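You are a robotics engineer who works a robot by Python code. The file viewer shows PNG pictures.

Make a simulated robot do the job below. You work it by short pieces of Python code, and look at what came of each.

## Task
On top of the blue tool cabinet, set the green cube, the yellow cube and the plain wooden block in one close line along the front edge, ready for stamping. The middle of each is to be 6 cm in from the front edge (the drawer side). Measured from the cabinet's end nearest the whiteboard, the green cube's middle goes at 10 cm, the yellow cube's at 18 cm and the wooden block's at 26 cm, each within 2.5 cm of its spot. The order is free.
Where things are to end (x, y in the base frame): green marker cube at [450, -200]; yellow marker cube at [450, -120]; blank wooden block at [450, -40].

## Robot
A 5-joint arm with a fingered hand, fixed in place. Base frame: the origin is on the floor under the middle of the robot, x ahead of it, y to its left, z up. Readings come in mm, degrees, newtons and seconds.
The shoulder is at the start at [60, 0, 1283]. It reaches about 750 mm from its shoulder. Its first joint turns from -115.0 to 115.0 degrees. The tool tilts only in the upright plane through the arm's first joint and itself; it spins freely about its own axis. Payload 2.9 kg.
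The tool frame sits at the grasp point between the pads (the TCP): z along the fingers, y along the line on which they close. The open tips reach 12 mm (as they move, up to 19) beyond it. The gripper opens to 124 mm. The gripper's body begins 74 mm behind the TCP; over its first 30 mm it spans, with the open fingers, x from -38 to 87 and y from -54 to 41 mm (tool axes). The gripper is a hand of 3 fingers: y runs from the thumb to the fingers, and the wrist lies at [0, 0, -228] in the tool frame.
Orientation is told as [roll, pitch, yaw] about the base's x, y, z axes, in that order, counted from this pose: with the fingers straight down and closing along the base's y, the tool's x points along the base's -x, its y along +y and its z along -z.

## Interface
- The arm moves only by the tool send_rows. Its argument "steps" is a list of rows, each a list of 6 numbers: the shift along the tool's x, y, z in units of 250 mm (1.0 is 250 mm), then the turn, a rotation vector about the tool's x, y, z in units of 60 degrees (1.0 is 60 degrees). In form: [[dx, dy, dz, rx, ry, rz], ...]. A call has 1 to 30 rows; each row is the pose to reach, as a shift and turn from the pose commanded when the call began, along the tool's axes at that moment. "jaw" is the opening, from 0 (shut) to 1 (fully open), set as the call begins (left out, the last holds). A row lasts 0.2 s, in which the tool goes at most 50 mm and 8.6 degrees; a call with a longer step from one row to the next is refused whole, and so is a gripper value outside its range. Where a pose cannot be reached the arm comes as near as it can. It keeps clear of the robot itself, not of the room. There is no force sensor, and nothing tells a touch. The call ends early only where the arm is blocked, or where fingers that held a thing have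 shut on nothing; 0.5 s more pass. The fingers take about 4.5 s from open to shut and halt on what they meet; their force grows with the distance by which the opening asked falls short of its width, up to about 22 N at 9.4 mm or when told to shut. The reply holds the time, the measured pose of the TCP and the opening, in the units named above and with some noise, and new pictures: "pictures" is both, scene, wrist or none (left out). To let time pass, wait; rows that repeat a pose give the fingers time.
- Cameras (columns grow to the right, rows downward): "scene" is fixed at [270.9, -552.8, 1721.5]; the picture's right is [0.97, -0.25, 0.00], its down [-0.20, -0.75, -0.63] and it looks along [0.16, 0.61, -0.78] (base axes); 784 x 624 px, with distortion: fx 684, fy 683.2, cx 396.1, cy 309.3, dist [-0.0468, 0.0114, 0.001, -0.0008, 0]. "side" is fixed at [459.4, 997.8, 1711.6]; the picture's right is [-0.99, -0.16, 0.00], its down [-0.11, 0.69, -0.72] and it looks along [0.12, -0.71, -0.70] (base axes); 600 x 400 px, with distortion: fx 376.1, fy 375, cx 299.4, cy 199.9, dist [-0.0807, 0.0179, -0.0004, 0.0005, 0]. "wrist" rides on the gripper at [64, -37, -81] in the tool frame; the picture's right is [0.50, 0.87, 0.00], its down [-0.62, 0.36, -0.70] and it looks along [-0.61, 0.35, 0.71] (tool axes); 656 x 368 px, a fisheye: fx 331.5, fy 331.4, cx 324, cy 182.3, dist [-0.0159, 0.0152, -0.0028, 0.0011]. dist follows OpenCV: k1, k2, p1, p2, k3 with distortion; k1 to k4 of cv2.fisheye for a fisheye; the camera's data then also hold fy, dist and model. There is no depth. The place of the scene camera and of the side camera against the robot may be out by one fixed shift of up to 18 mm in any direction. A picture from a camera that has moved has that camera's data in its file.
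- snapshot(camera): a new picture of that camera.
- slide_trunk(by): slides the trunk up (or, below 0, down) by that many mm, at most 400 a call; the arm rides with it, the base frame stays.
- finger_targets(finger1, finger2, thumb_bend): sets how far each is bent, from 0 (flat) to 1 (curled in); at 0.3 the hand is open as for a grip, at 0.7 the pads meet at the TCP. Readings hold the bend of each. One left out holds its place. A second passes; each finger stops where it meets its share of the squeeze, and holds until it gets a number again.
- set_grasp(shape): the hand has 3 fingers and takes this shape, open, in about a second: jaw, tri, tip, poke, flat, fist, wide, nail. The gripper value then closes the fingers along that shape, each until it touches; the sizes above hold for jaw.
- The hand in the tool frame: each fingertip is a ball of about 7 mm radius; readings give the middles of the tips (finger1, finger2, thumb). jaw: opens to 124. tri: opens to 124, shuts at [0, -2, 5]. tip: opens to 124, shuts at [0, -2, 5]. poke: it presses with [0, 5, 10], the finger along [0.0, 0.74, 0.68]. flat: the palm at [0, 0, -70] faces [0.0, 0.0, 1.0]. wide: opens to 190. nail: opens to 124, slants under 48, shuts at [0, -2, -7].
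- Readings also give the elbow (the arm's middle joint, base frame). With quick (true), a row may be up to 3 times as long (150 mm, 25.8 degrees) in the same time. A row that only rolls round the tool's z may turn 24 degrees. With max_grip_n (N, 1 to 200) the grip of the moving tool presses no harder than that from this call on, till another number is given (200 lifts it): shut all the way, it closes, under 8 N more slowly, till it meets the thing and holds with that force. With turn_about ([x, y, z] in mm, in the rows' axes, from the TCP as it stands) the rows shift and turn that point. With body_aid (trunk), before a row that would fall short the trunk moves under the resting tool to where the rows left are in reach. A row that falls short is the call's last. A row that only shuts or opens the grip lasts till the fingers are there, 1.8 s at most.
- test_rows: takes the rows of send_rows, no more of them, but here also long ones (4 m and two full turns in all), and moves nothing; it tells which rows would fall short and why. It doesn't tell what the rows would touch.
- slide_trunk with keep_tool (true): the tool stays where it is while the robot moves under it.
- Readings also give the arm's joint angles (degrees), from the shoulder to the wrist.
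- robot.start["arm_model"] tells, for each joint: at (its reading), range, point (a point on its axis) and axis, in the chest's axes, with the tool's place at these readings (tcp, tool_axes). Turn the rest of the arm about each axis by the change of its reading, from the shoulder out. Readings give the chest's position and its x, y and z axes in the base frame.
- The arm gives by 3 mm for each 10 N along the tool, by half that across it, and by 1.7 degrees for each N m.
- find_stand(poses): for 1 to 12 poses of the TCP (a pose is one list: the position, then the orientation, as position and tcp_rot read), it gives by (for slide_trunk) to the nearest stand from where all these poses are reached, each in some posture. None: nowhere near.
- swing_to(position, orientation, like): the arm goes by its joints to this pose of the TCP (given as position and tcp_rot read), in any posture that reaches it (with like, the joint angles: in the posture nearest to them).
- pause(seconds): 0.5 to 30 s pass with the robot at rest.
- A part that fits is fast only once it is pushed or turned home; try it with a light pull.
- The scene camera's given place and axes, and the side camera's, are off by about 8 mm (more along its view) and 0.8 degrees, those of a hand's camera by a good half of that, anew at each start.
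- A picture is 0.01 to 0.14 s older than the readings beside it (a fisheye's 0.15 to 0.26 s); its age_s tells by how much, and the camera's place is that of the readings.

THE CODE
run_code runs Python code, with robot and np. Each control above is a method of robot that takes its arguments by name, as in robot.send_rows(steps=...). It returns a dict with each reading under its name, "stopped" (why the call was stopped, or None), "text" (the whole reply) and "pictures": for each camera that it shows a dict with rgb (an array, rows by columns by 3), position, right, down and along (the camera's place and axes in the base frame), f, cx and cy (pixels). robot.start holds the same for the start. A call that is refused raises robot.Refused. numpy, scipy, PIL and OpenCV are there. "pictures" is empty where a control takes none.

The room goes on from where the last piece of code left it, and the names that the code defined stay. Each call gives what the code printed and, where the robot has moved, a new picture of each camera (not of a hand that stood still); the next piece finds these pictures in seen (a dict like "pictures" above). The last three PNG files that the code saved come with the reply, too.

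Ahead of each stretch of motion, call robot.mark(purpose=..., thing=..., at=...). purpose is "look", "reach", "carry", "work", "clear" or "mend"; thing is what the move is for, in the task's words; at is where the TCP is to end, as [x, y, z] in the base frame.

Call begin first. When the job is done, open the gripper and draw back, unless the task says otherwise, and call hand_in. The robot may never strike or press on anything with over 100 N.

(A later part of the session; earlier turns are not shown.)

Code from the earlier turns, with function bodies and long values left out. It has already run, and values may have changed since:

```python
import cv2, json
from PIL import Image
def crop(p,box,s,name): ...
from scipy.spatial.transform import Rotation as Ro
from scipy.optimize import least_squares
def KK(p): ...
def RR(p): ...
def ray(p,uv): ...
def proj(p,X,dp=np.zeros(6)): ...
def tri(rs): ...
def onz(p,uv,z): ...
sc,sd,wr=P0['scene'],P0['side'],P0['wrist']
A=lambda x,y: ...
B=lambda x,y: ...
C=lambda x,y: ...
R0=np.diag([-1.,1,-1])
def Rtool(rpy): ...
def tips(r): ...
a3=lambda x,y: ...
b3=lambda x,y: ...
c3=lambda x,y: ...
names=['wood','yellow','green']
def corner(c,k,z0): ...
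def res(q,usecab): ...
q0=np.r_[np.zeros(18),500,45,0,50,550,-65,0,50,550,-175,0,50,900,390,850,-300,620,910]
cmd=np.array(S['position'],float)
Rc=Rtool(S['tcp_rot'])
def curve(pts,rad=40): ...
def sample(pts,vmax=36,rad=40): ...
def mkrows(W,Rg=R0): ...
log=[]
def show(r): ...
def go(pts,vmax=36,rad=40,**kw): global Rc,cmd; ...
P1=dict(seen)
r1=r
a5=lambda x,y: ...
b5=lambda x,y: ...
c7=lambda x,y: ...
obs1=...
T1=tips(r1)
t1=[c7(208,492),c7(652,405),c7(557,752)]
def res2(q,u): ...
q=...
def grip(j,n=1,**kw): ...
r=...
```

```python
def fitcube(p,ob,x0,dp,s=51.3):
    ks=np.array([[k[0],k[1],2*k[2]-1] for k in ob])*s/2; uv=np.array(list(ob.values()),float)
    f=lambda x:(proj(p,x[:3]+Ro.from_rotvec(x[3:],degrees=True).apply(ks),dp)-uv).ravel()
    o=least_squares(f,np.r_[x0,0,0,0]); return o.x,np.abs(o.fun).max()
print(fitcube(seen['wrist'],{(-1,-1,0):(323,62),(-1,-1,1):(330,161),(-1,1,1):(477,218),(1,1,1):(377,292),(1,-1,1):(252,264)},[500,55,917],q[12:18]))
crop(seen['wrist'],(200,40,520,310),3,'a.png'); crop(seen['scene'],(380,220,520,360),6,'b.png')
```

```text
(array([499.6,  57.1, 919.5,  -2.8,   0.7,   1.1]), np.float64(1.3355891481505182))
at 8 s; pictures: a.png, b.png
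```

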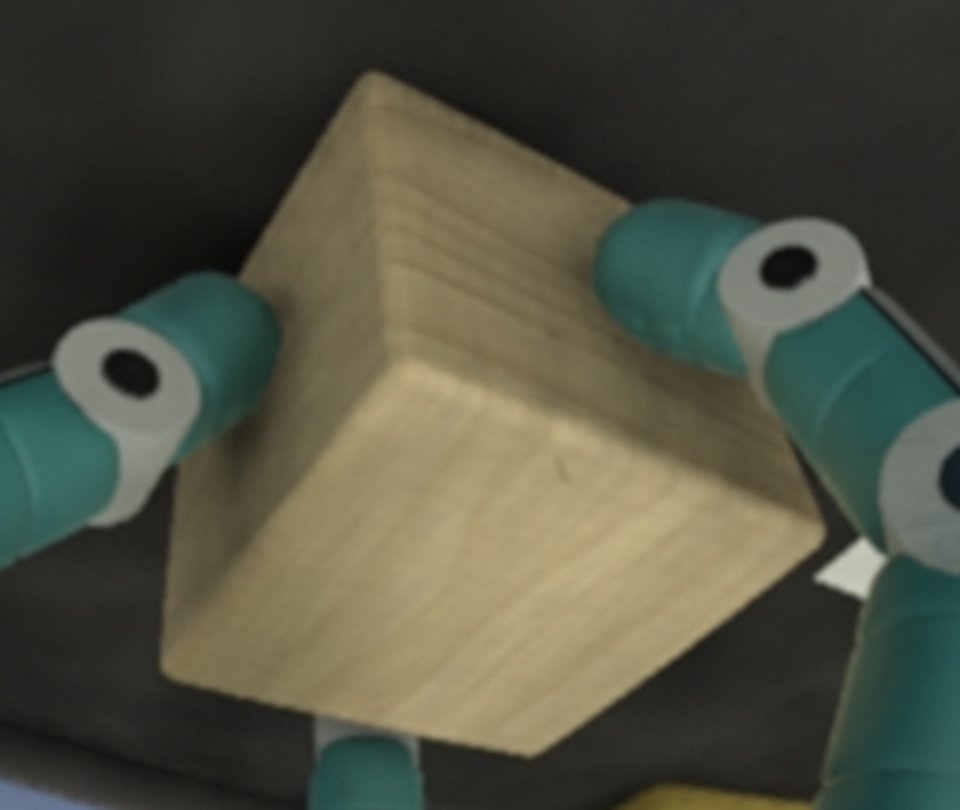

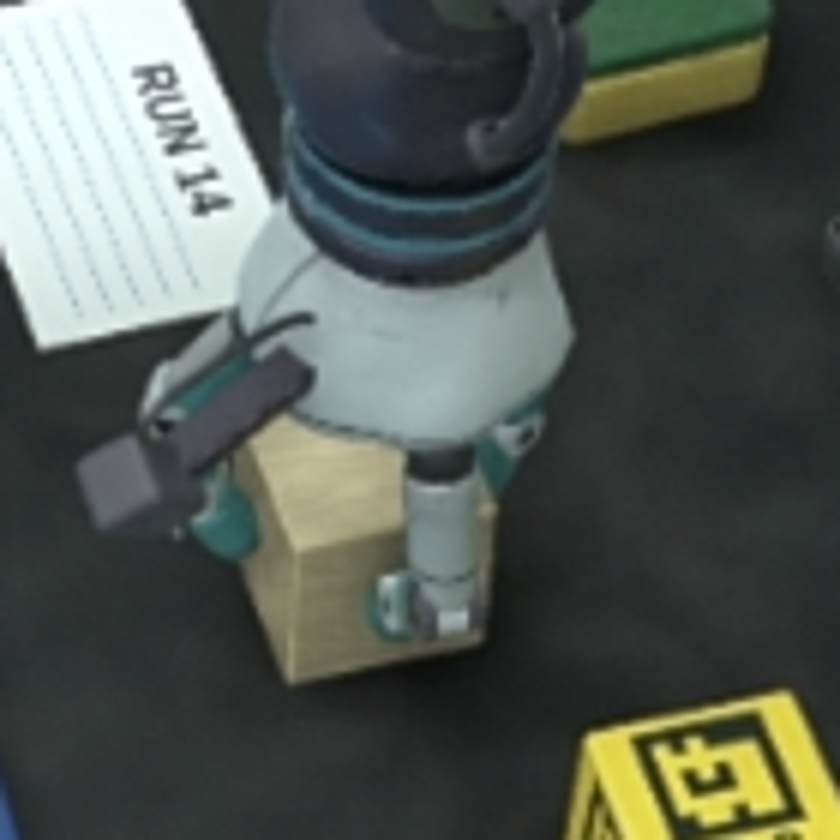

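```python
robot.mark(purpose='carry',thing='plain wooden block',at=[449.5,-53,923])
r=go([[499,44,968],[449.5,-53,968],[449.5,-53,923]],vmax=26,rad=28)
```

```text
{'stopped': None, 'time': 10.9, 'position': [448.5, -54.0, 924.6], 'tcp_rot': [0.0, 0.0, -0.1], 'width': 43.0, 'bend': [0.52, 0.52, 0.61], 'fingertips': [[29.9, 17.3, 3.8], [-29.6, 17.6, 3.3], [-0.1, -17.5, 3.1]]}
at 11 s; pictures: scene, wrist, side
```

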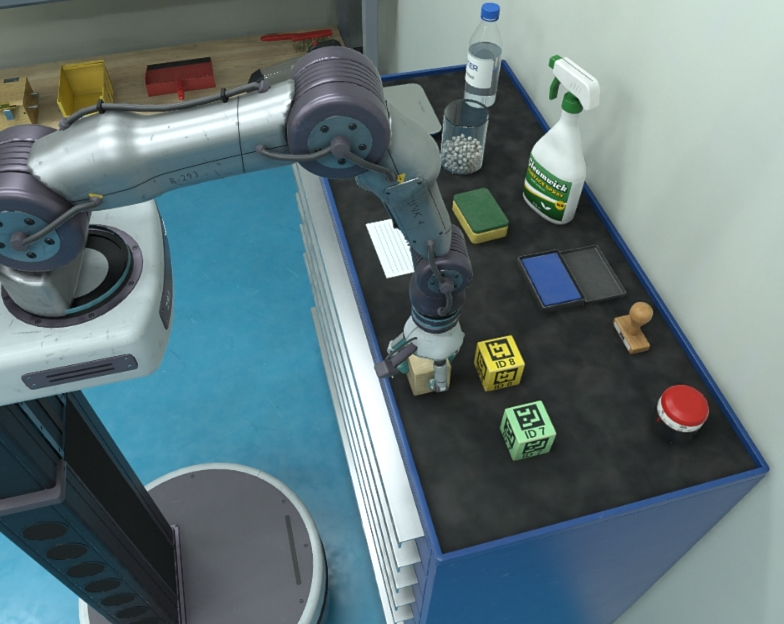

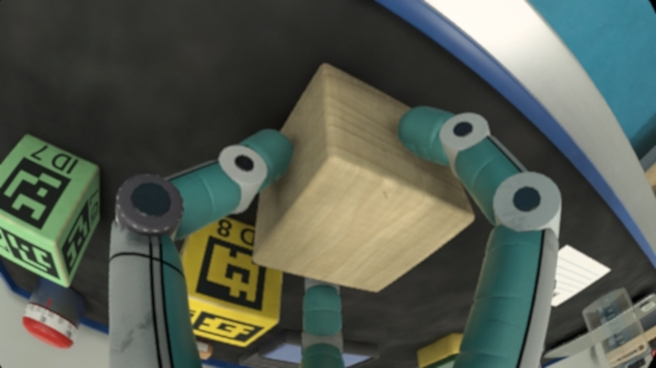

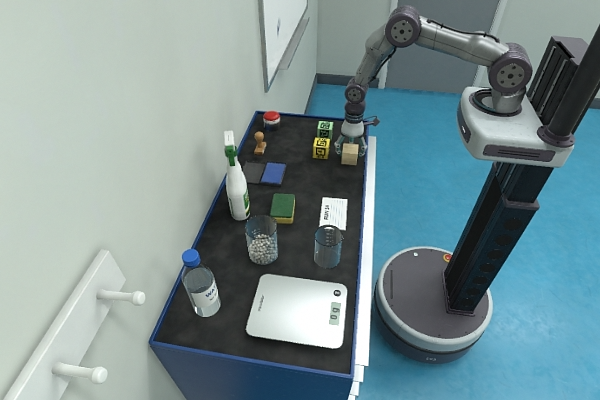

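```python
for uv in [(147,125),(123,125),(84,203),(50,203)]:
    o_,d_=ray(P1['wrist'],uv); o_=o_-np.array(r1['position']); print(uv,o_+d_*(-9-o_[0])/d_[0])
robot.mark(purpose='clear',thing='plain wooden block',at=[449.5,-53,923])
r=grip(0.72)
```

```text
(147, 125) [ -9.  -54.3  19.4]
(123, 125) [ -9.  -59.5  22.6]
(84, 203) [ -9.  -57.3  46. ]
(50, 203) [ -9.  -63.6  49.1]
{'stopped': None, 'time': 12.3, 'position': [448.5, -53.9, 924.9], 'tcp_rot': [-0.1, 0.0, -0.1], 'width': 90.5, 'bend': [0.41, 0.41, 0.4], 'fingertips': [[45.1, 25.4, 4.9], [-44.3, 26.0, 4.9], [-0.4, -51.9, 4.5]]}
at 12 s; pictures: scene, wrist, side
```

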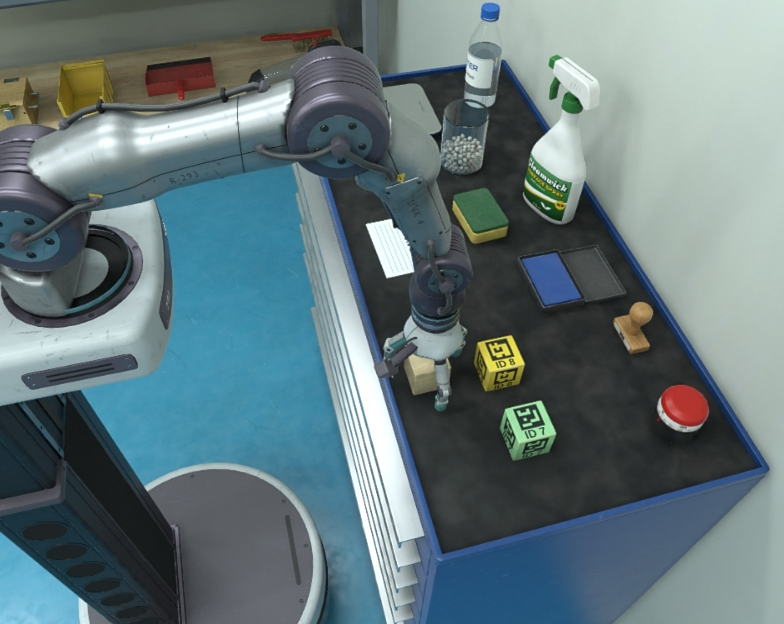

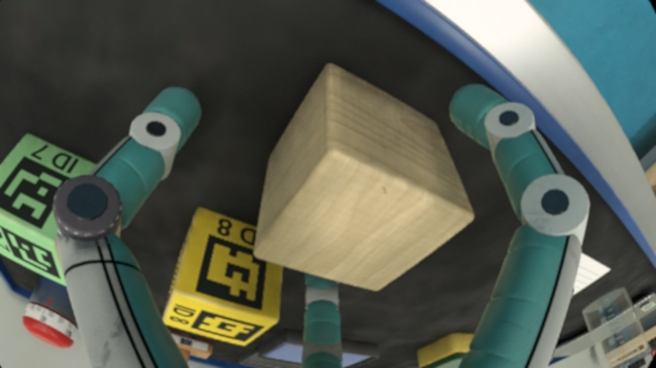

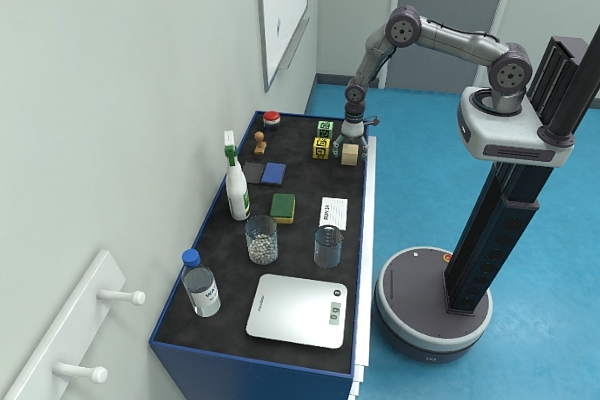

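```python
pts=[[449.5,-53,992],[549.5,-68.5,992],[549.5,-68.5,923]]
t=robot.test_rows(steps=mkrows(sample([cmd]+pts,30,28)))['text']; print(t)
if 'short by' not in t:
    robot.mark(purpose='reach',thing='yellow cube',at=pts[-1])
    r=go(pts,vmax=30,rad=28)
    if not r['stopped'] and np.linalg.norm(np.array(r['position'])-cmd)<3.5: r=grip(0,max_grip_n=14)
```

```text
every row is in reach
fingertips at the last pose, as now bent (base frame): [[505.0, -43.0, 919.0], [595.0, -43.0, 919.0], [550.0, -120.0, 918.0]]
{'stopped': None, 'time': 14.9, 'position': [551.6, -70.6, 922.3], 'tcp_rot': [0.0, 0.1, -0.1], 'width': 90.7, 'bend': [0.41, 0.41, 0.4], 'fingertips': [[44.4, 26.3, 4.5], [-44.3, 26.0, 4.9], [-0.4, -51.9, 4.5]]}
{'stopped': None, 'time': 20.1, 'position': [551.8, -70.6, 922.2], 'tcp_rot': [-0.1, 0.0, -0.1], 'width': 54.2, 'bend': [0.53, 0.52, 0.53], 'fingertips': [[30.0, 17.0, 4.8], [-30.4, 16.5, 4.9], [0.6, -28.8, 3.5]]}
at 20 s; pictures: scene, wrist, side
```

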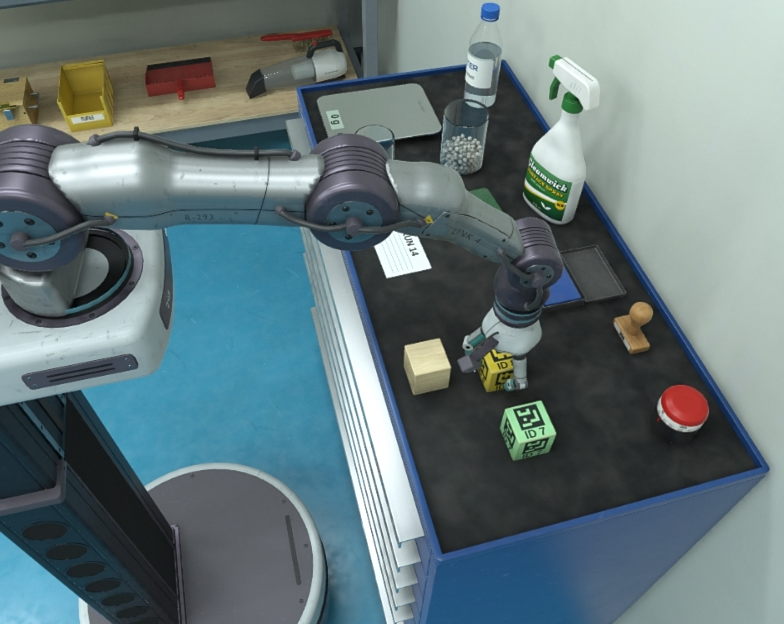

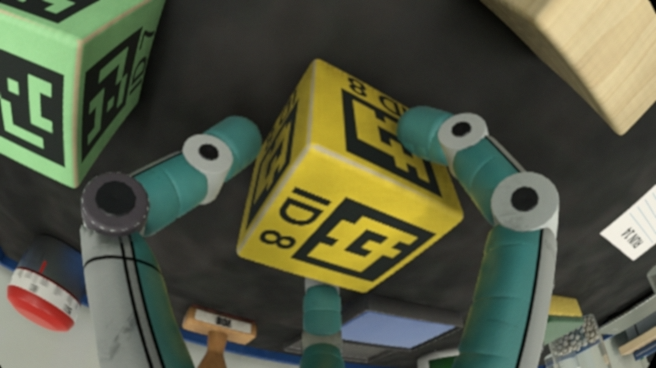

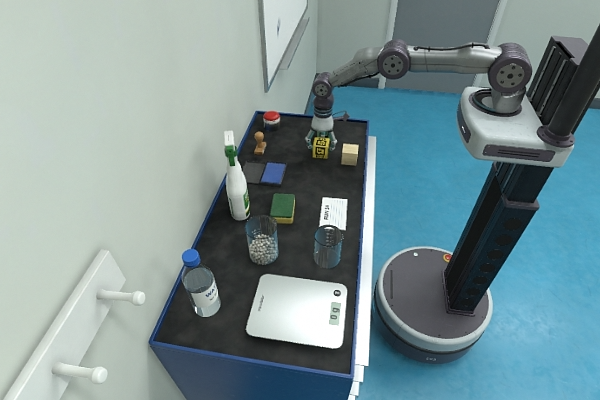

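```python
print(fitcube(seen['wrist'],{(-1,-1,0):(315,57),(-1,-1,1):(313,149),(-1,1,1):(466,215),(1,1,1):(364,294),(1,-1,1):(234,255)},[550,-60,917],q[12:18]))
crop(seen['wrist'],(170,40,520,310),3,'a.png'); crop(seen['scene'],(390,300,570,420),6,'b.png')
print(r['text'])
```

```text
(array([553. , -62.1, 918.7,  -0.9,  -0.1,  -0.6]), np.float64(2.6805469675482527))
time: 20.1
position: [551.8, -70.6, 922.2]
tcp_rot: [-0.1, 0.0, -0.1]
width: 54.2
shape: jaw
bend: [0.53, 0.52, 0.53]
fingertips: [[30.0, 17.0, 4.8], [-30.4, 16.5, 4.9], [0.6, -28.8, 3.5]]
joint angles: [8.3, 87.6, 0.0, 39.8, 0.0, 52.6, -98.3]
elbow: [349.4, -41.2, 1260.5]
joints allow a turn about the tool's z of: [270.0, -70.0]
trunk travel left (down, up): [-824.0, 166.0]
chest position: [1.3, 1.1, 1282.1]
chest axes: [[1.0, 0.0, -0.0014], [0.0, 1.0, -0.0008], [0.0014, 0.0008, 1.0]]
at 20 s; pictures: a.png, b.png
```

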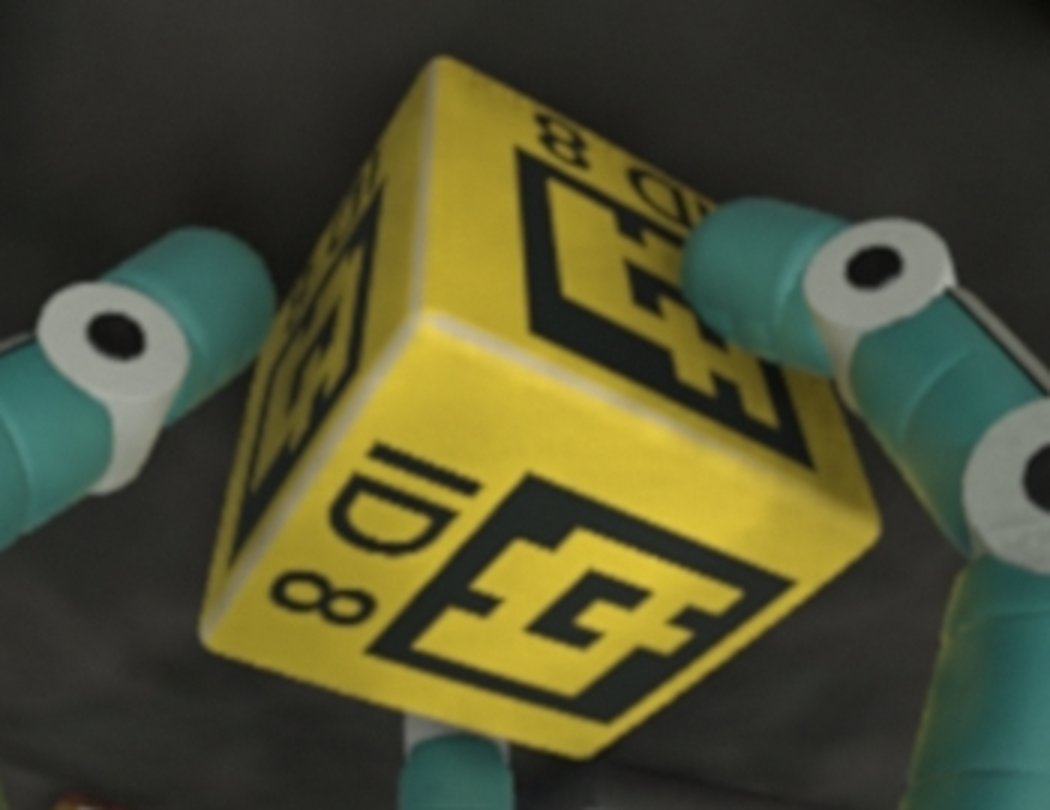

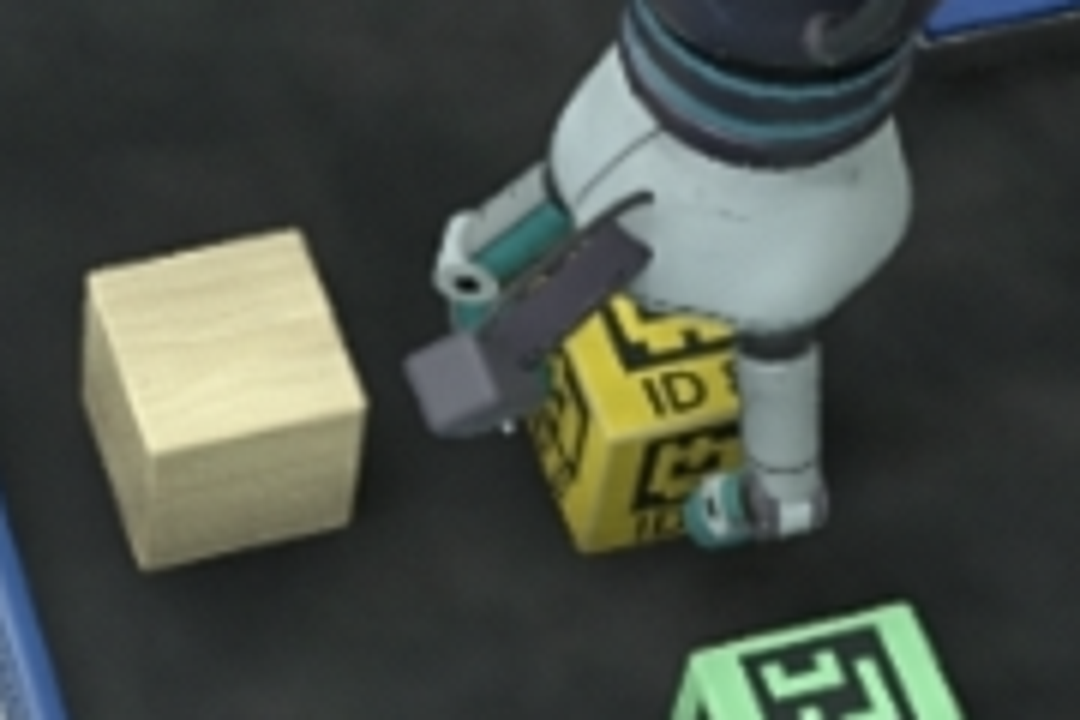

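```python
robot.mark(purpose='reach',thing='yellow cube',at=list(map(float,cmd)))
r=robot.finger_targets(finger1=0.6,finger2=0.6,thumb_bend=0.6); show(r)
```

```text
{'stopped': None, 'time': 21.1, 'position': [551.8, -70.7, 922.4], 'tcp_rot': [-0.1, 0.0, -0.1], 'width': 36.1, 'bend': [0.51, 0.51, 0.6], 'fingertips': [[31.0, 17.6, 4.7], [-30.7, 17.7, 4.7], [-0.4, -22.8, 5.0]]}
at 21 s; pictures: scene, wrist, side
```

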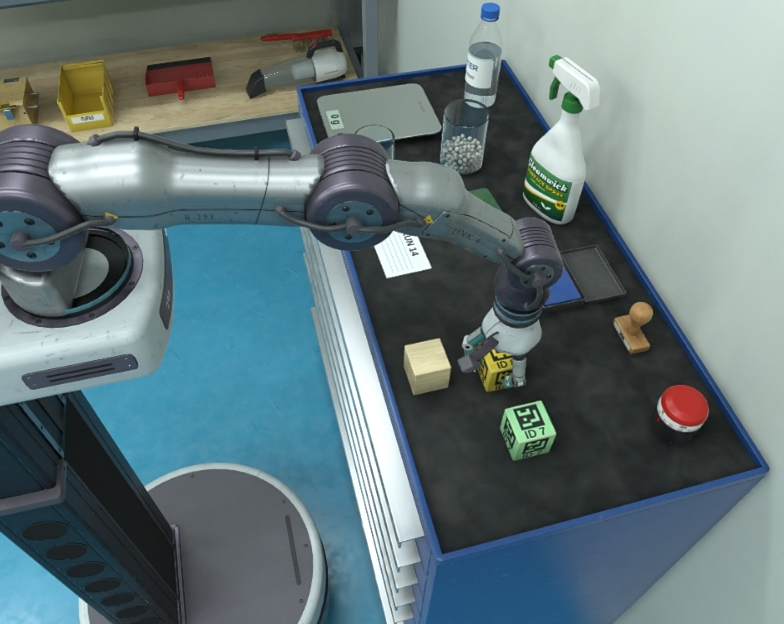

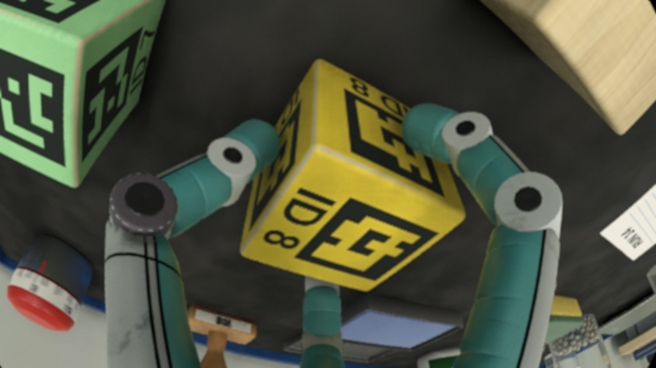

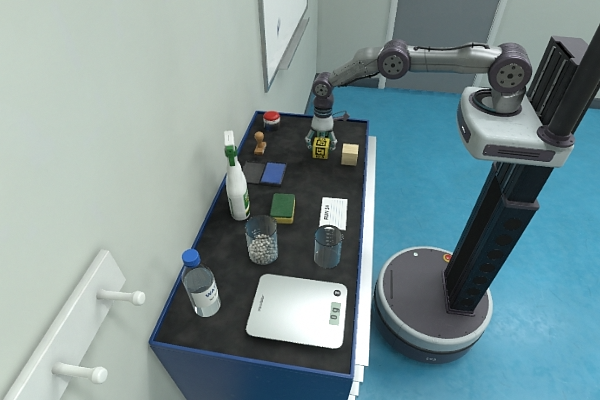

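```python
robot.mark(purpose='carry',thing='yellow cube',at=[450.5,-129,921.5])
r=go([[549.5,-68.5,992],[450.5,-129,992],[450.5,-129,921.5]],vmax=26,rad=30)
```

```text
{'stopped': None, 'time': 24.2, 'position': [452.0, -130.9, 921.8], 'tcp_rot': [0.0, 0.1, -0.1], 'width': 36.0, 'bend': [0.51, 0.51, 0.61], 'fingertips': [[31.0, 17.6, 4.7], [-30.7, 17.7, 4.7], [0.1, -21.9, 5.8]]}
at 24 s; pictures: scene, wrist, side
```

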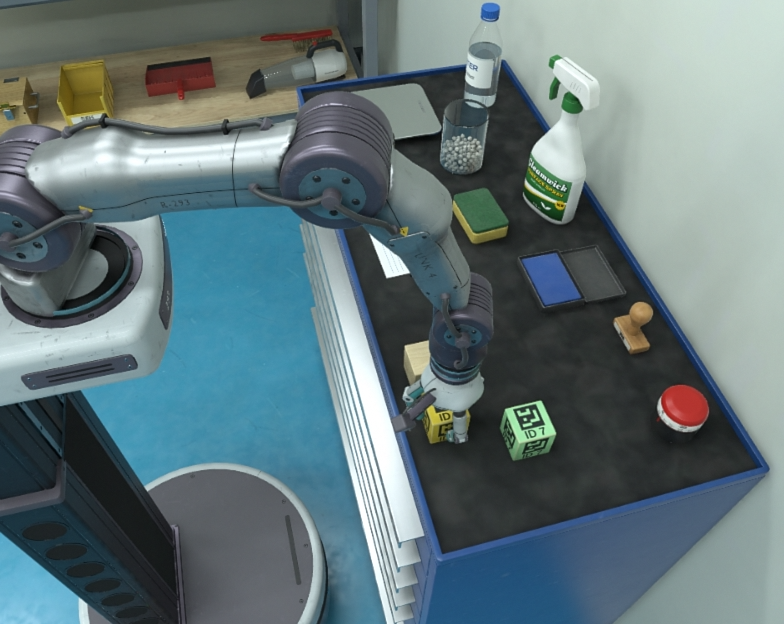

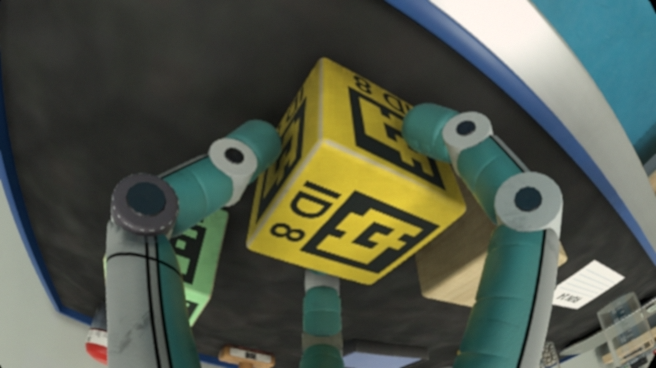

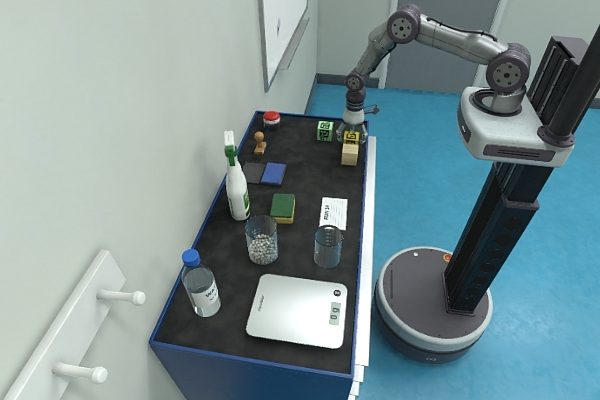

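```python
def Rtilt(w,th):
    ph=np.arctan2(w[1]-0,w[0]-61); return Ro.from_rotvec(np.array([np.sin(ph),-np.cos(ph),0])*th,degrees=True).as_matrix()@R0
tilt=0.
def plan(pts,th,vmax,rad,win=(.3,.7)):
    W=sample([cmd]+list(pts),vmax,rad); n=len(W)
    Rs=[Rtilt(w,tilt+(th-tilt)*np.clip(((i+1)/n-win[0])/(win[1]-win[0]),0,1)) for i,w in enumerate(W)]
    rows=[list(map(float,np.r_[Rc.T@(w-cmd)/250,Ro.from_matrix(Rc.T@R).as_rotvec(degrees=True)/60])) for w,R in zip(W,Rs)]
    return W,Rs,rows
def got(pts,th,vmax=30,rad=28,win=(.3,.7),**kw):
    global cmd,Rc,tilt
    W,Rs,rows=plan(pts,th,vmax,rad,win)
    r=robot.send_rows(steps=rows,**kw); cmd=W[-1].copy(); Rc=Rs[-1]; tilt=th; show(r); log.append(r)
    if r['stopped']: print(r['text'])
    return r
pts=[[450.5,-129,995],[548.5,-174,995],[548.5,-174,923.5]]
t=robot.test_rows(steps=plan(pts,6,30,28)[2])['text']; print(t)
robot.mark(purpose='clear',thing='yellow cube',at=list(map(float,cmd)))
r=grip(0.72)
if 'every row' in t and r['width']>85 and not r['stopped']:
    robot.mark(purpose='reach',thing='green cube',at=pts[-1])
    r=got(pts,6)
```

```text
every row is in reach
fingertips at the last pose, as now bent (base frame): [[519.0, -157.0, 915.0], [581.0, -157.0, 921.0], [550.0, -197.0, 920.0]]
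{'stopped': None, 'time': 25.6, 'position': [452.0, -131.0, 921.6], 'tcp_rot': [0.0, 0.0, -0.1], 'width': 90.2, 'bend': [0.41, 0.41, 0.41], 'fingertips': [[45.4, 25.9, 5.3], [-45.1, 26.5, 5.5], [0.7, -51.2, 5.1]]}
{'stopped': None, 'time': 28.4, 'position': [550.2, -175.7, 925.1], 'tcp_rot': [-2.2, -5.7, 0.1], 'width': 90.4, 'bend': [0.41, 0.41, 0.41], 'fingertips': [[45.4, 25.9, 5.3], [-44.6, 25.1, 4.8], [0.7, -51.2, 5.1]]}
at 28 s; pictures: scene, wrist, side
```

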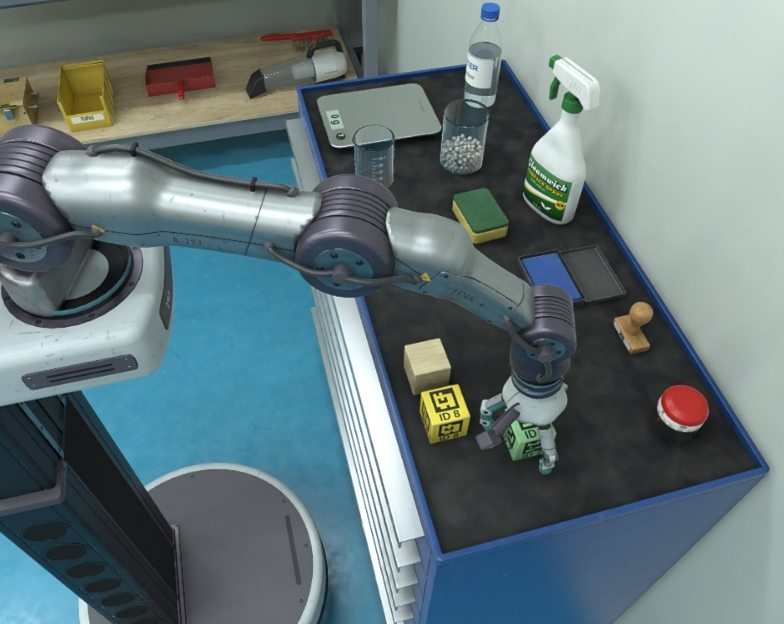

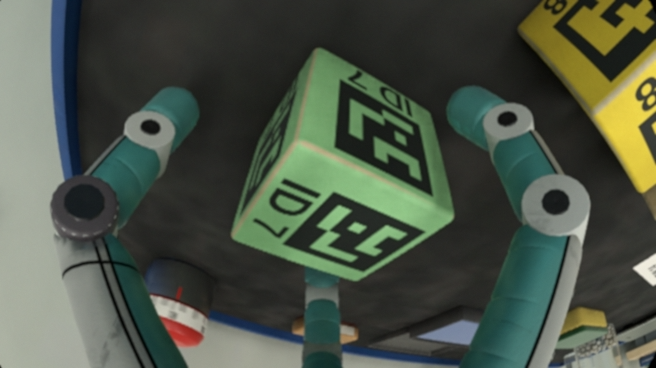

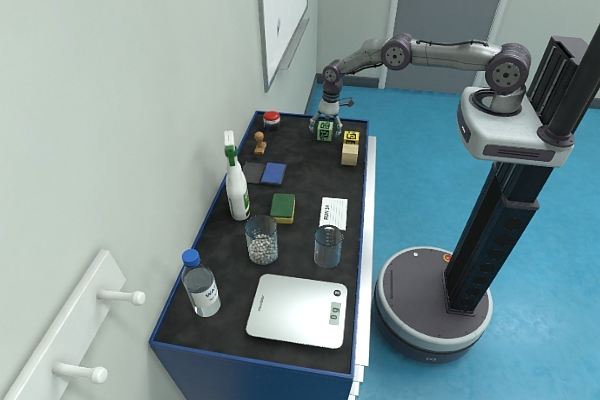

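```python
r=grip(0,max_grip_n=14)
```

```text
{'stopped': None, 'time': 31.3, 'position': [549.9, -175.6, 925.1], 'tcp_rot': [-2.2, -5.6, 0.2], 'width': 44.9, 'bend': [0.53, 0.52, 0.6], 'fingertips': [[28.8, 17.0, 5.5], [-32.0, 18.3, 5.2], [-0.3, -19.9, 4.1]]}
at 31 s; pictures: scene, wrist, side
```

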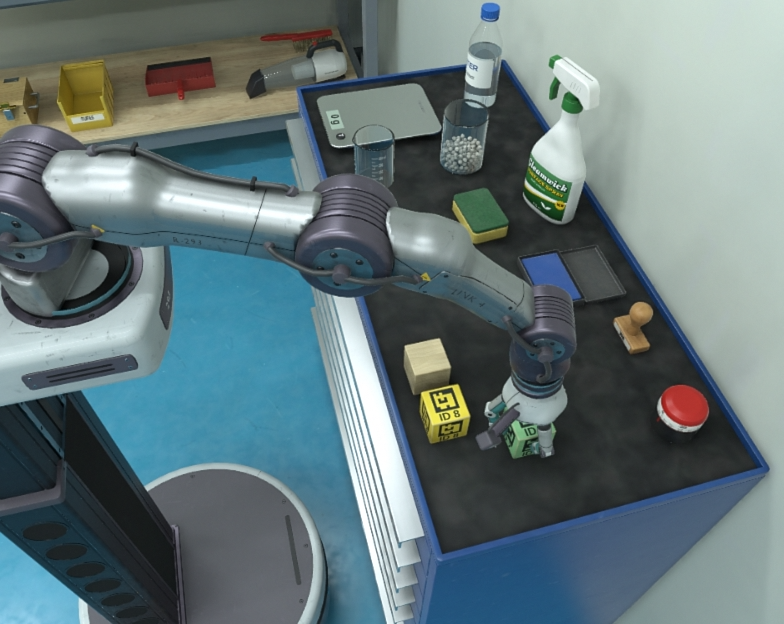

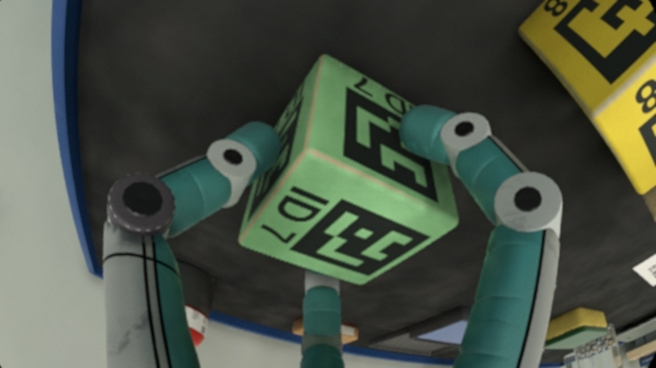

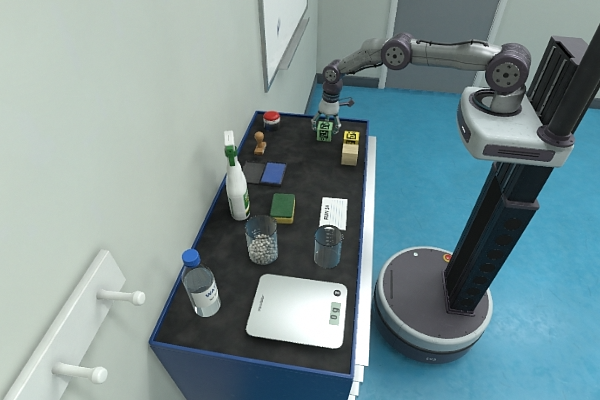

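```python
x,e=fitcube(seen['wrist'],{(-1,-1,0):(323,52),(-1,-1,1):(306,148),(-1,1,1):(461,223),(1,1,1):(360,286),(1,-1,1):(236,242)},[550,-165,917],q[12:18]); print(x,e)
off=x[:2]-np.array(r['position'][:2]); print(off)
assert abs(off[0])<6 and 5<off[1]<16
gx,gy=float(450-off[0]-0.5),float(-200-off[1]+0.5)
robot.mark(purpose='carry',thing='green cube',at=[gx,gy,924])
r=got([[548.5,-174,975],[gx,gy,975],[gx,gy,924]],6,vmax=26,rad=28)
```

```text
[ 550.8 -167.8  918.7    0.2   -0.4   -0.3] 1.0676971908150108
[0.9 7.8]
{'stopped': None, 'time': 33.8, 'position': [449.0, -207.9, 924.8], 'tcp_rot': [-2.9, -5.2, 0.1], 'width': 45.2, 'bend': [0.53, 0.52, 0.6], 'fingertips': [[29.5, 16.9, 4.5], [-32.0, 18.3, 5.2], [-0.4, -20.3, 2.6]]}
at 34 s; pictures: scene, wrist, side
```

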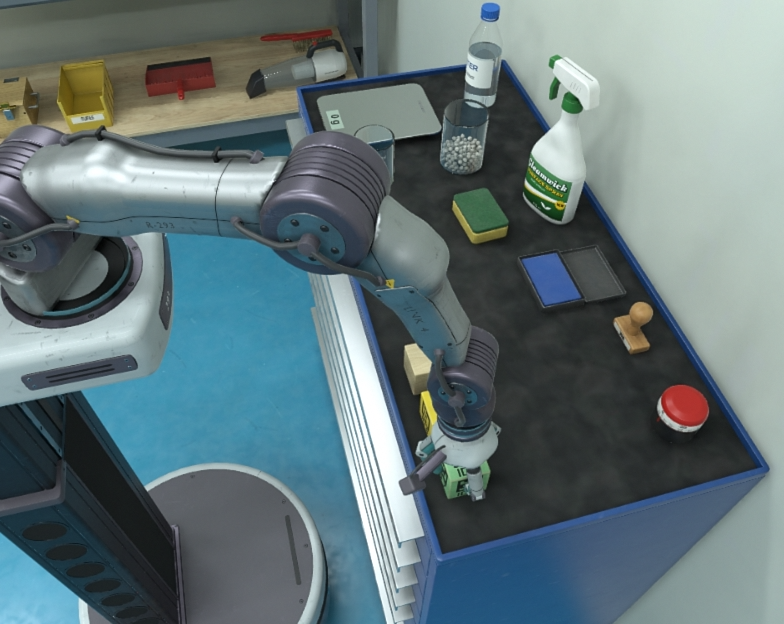

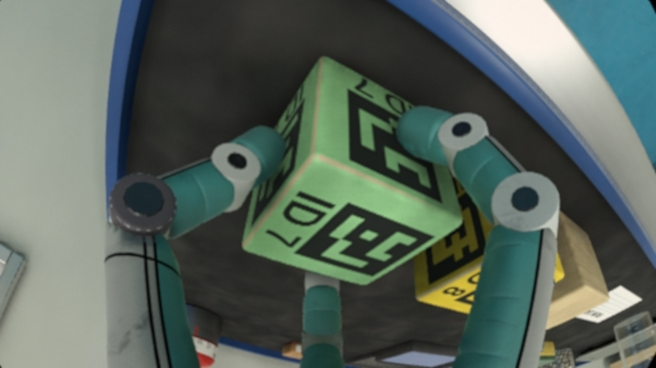

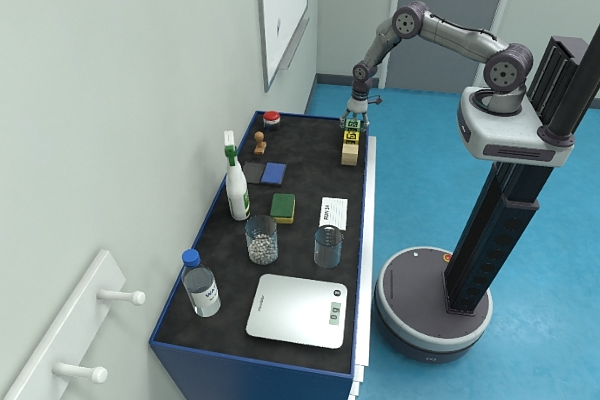

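```python
pts=[[gx,gy,1030],[325,-185,1080]]
t=robot.test_rows(steps=plan(pts,0,40,45,(.35,.95))[2])['text']; print(t)
robot.mark(purpose='clear',thing='green cube',at=pts[-1])
r=grip(0.75)
if 'every row' in t and r['width']>85 and not r['stopped']:
    r=got(pts,0,vmax=40,rad=45,win=(.35,.95))
```

```text
every row is in reach
fingertips at the last pose, as now bent (base frame): [[297.0, -170.0, 1076.0], [357.0, -168.0, 1075.0], [326.0, -207.0, 1077.0]]
{'stopped': None, 'time': 35.6, 'position': [449.2, -207.9, 924.0], 'tcp_rot': [-2.9, -5.2, 0.1], 'width': 92.8, 'bend': [0.39, 0.4, 0.41], 'fingertips': [[47.7, 26.3, 4.6], [-46.9, 27.7, 4.9], [-1.0, -52.9, 4.8]]}
{'stopped': None, 'time': 37.9, 'position': [324.3, -187.7, 1079.7], 'tcp_rot': [-0.1, -0.1, 0.2], 'width': 92.8, 'bend': [0.39, 0.4, 0.41], 'fingertips': [[47.7, 26.3, 4.6], [-46.9, 27.7, 4.9], [-1.0, -52.9, 4.8]]}
at 38 s; pictures: scene, wrist, side
```

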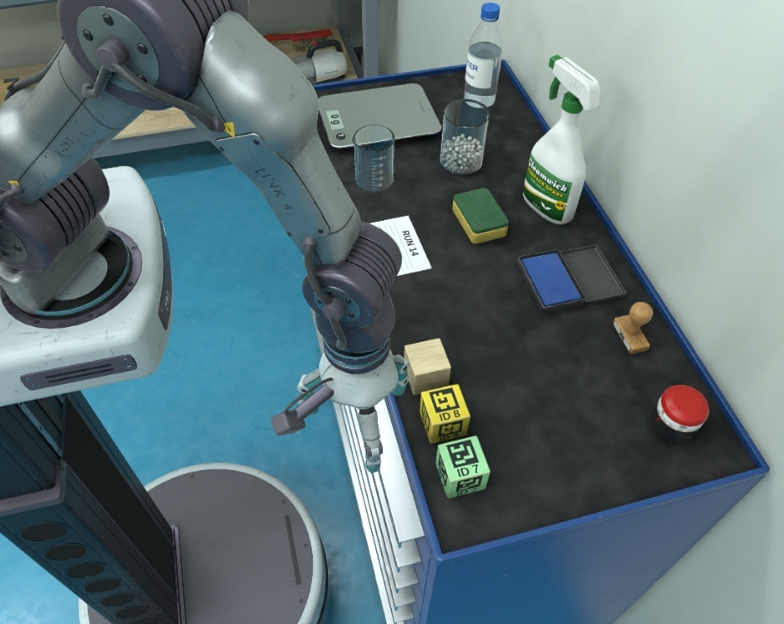

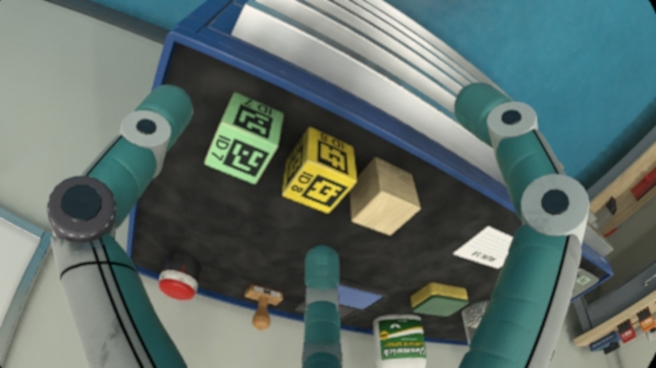

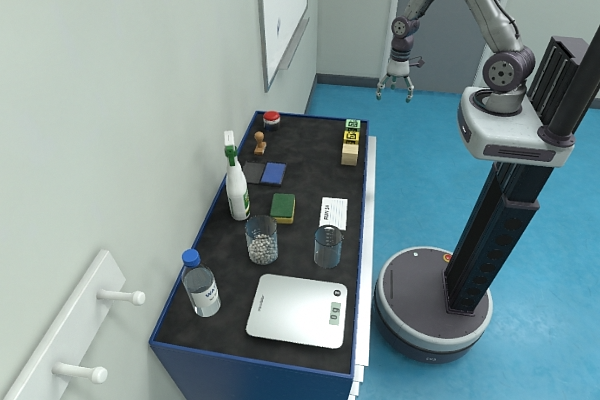

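```python
goals={'green':(450,-200),'yellow':(450,-120),'wood':(450,-40)}
for cam,dp,box,s,fn in [('scene',q[:6],(380,325,520,510),5,'a.png'),('wrist',q[12:18],(185,75,440,250),4,'b.png')]:
    im=np.array(Image.fromarray(seen[cam]['rgb']).crop(box).resize(((box[2]-box[0])*s,(box[3]-box[1])*s),Image.BICUBIC))
    for g in goals.values():
        uv=proj(seen[cam],[corner([*g,0,51.3],k,q[30]) for k in[(-1,-1,1),(-1,1,1),(1,1,1),(1,-1,1)]],dp)
        cv2.polylines(im,[((uv-box[:2]+.5)*s).astype(np.int32)],True,(255,0,0),1)
    Image.fromarray(im).save(fn)
tops={'wood':[(404,345),(440,338),(451,367),(414,375)],'yellow':[(420,391),(458,383),(470,415),(431,424)],'green':[(436,443),(477,434),(490,471),(448,481)]}
for n,c in tops.items():
    print(n,np.mean([least_squares(lambda v:proj(seen['scene'],[*v,942.4],q[:6])[0]-uv,goals[n]).x for uv in c],0))
```

```text
wood [449.4 -41.7]
yellow [ 450.6 -118.7]
green [ 449.4 -197.9]
at 38 s; pictures: a.png, b.png
```

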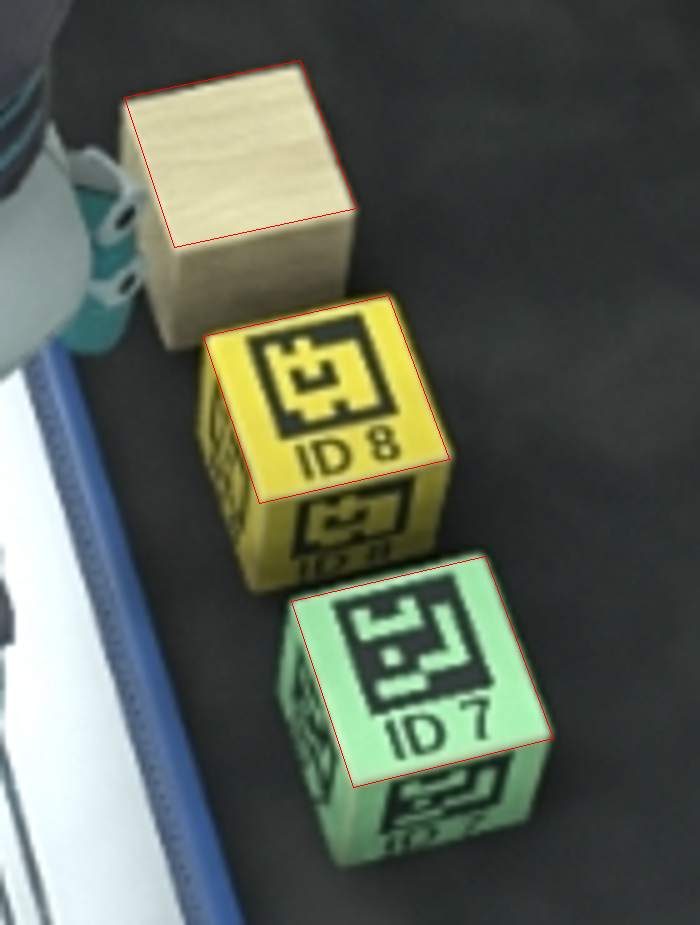

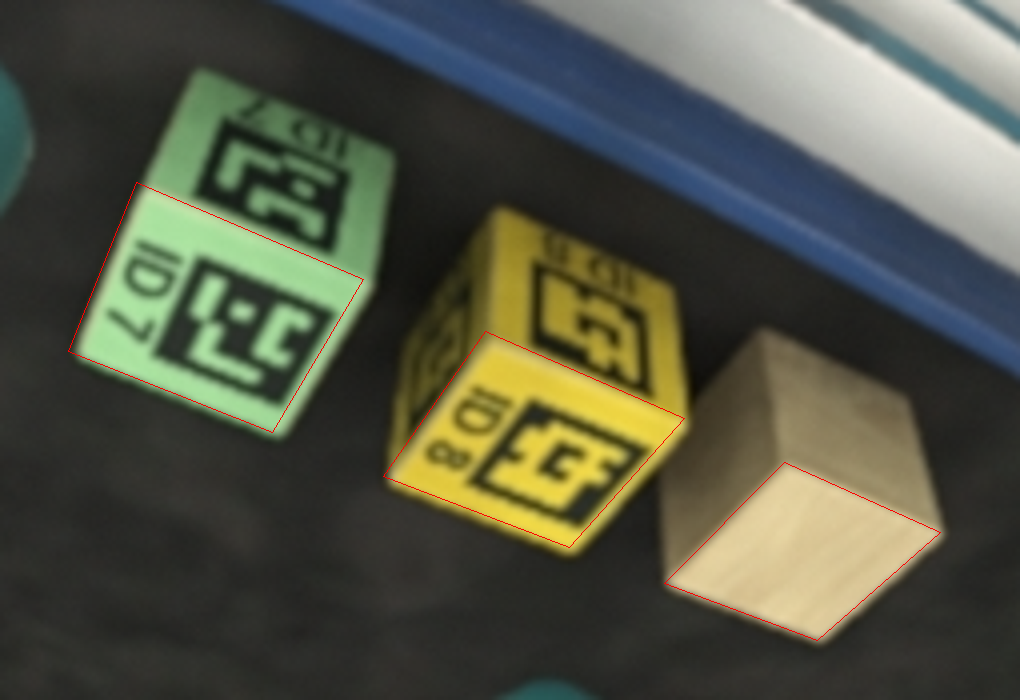

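Request:
hand_in()

```text
Handed in.
```

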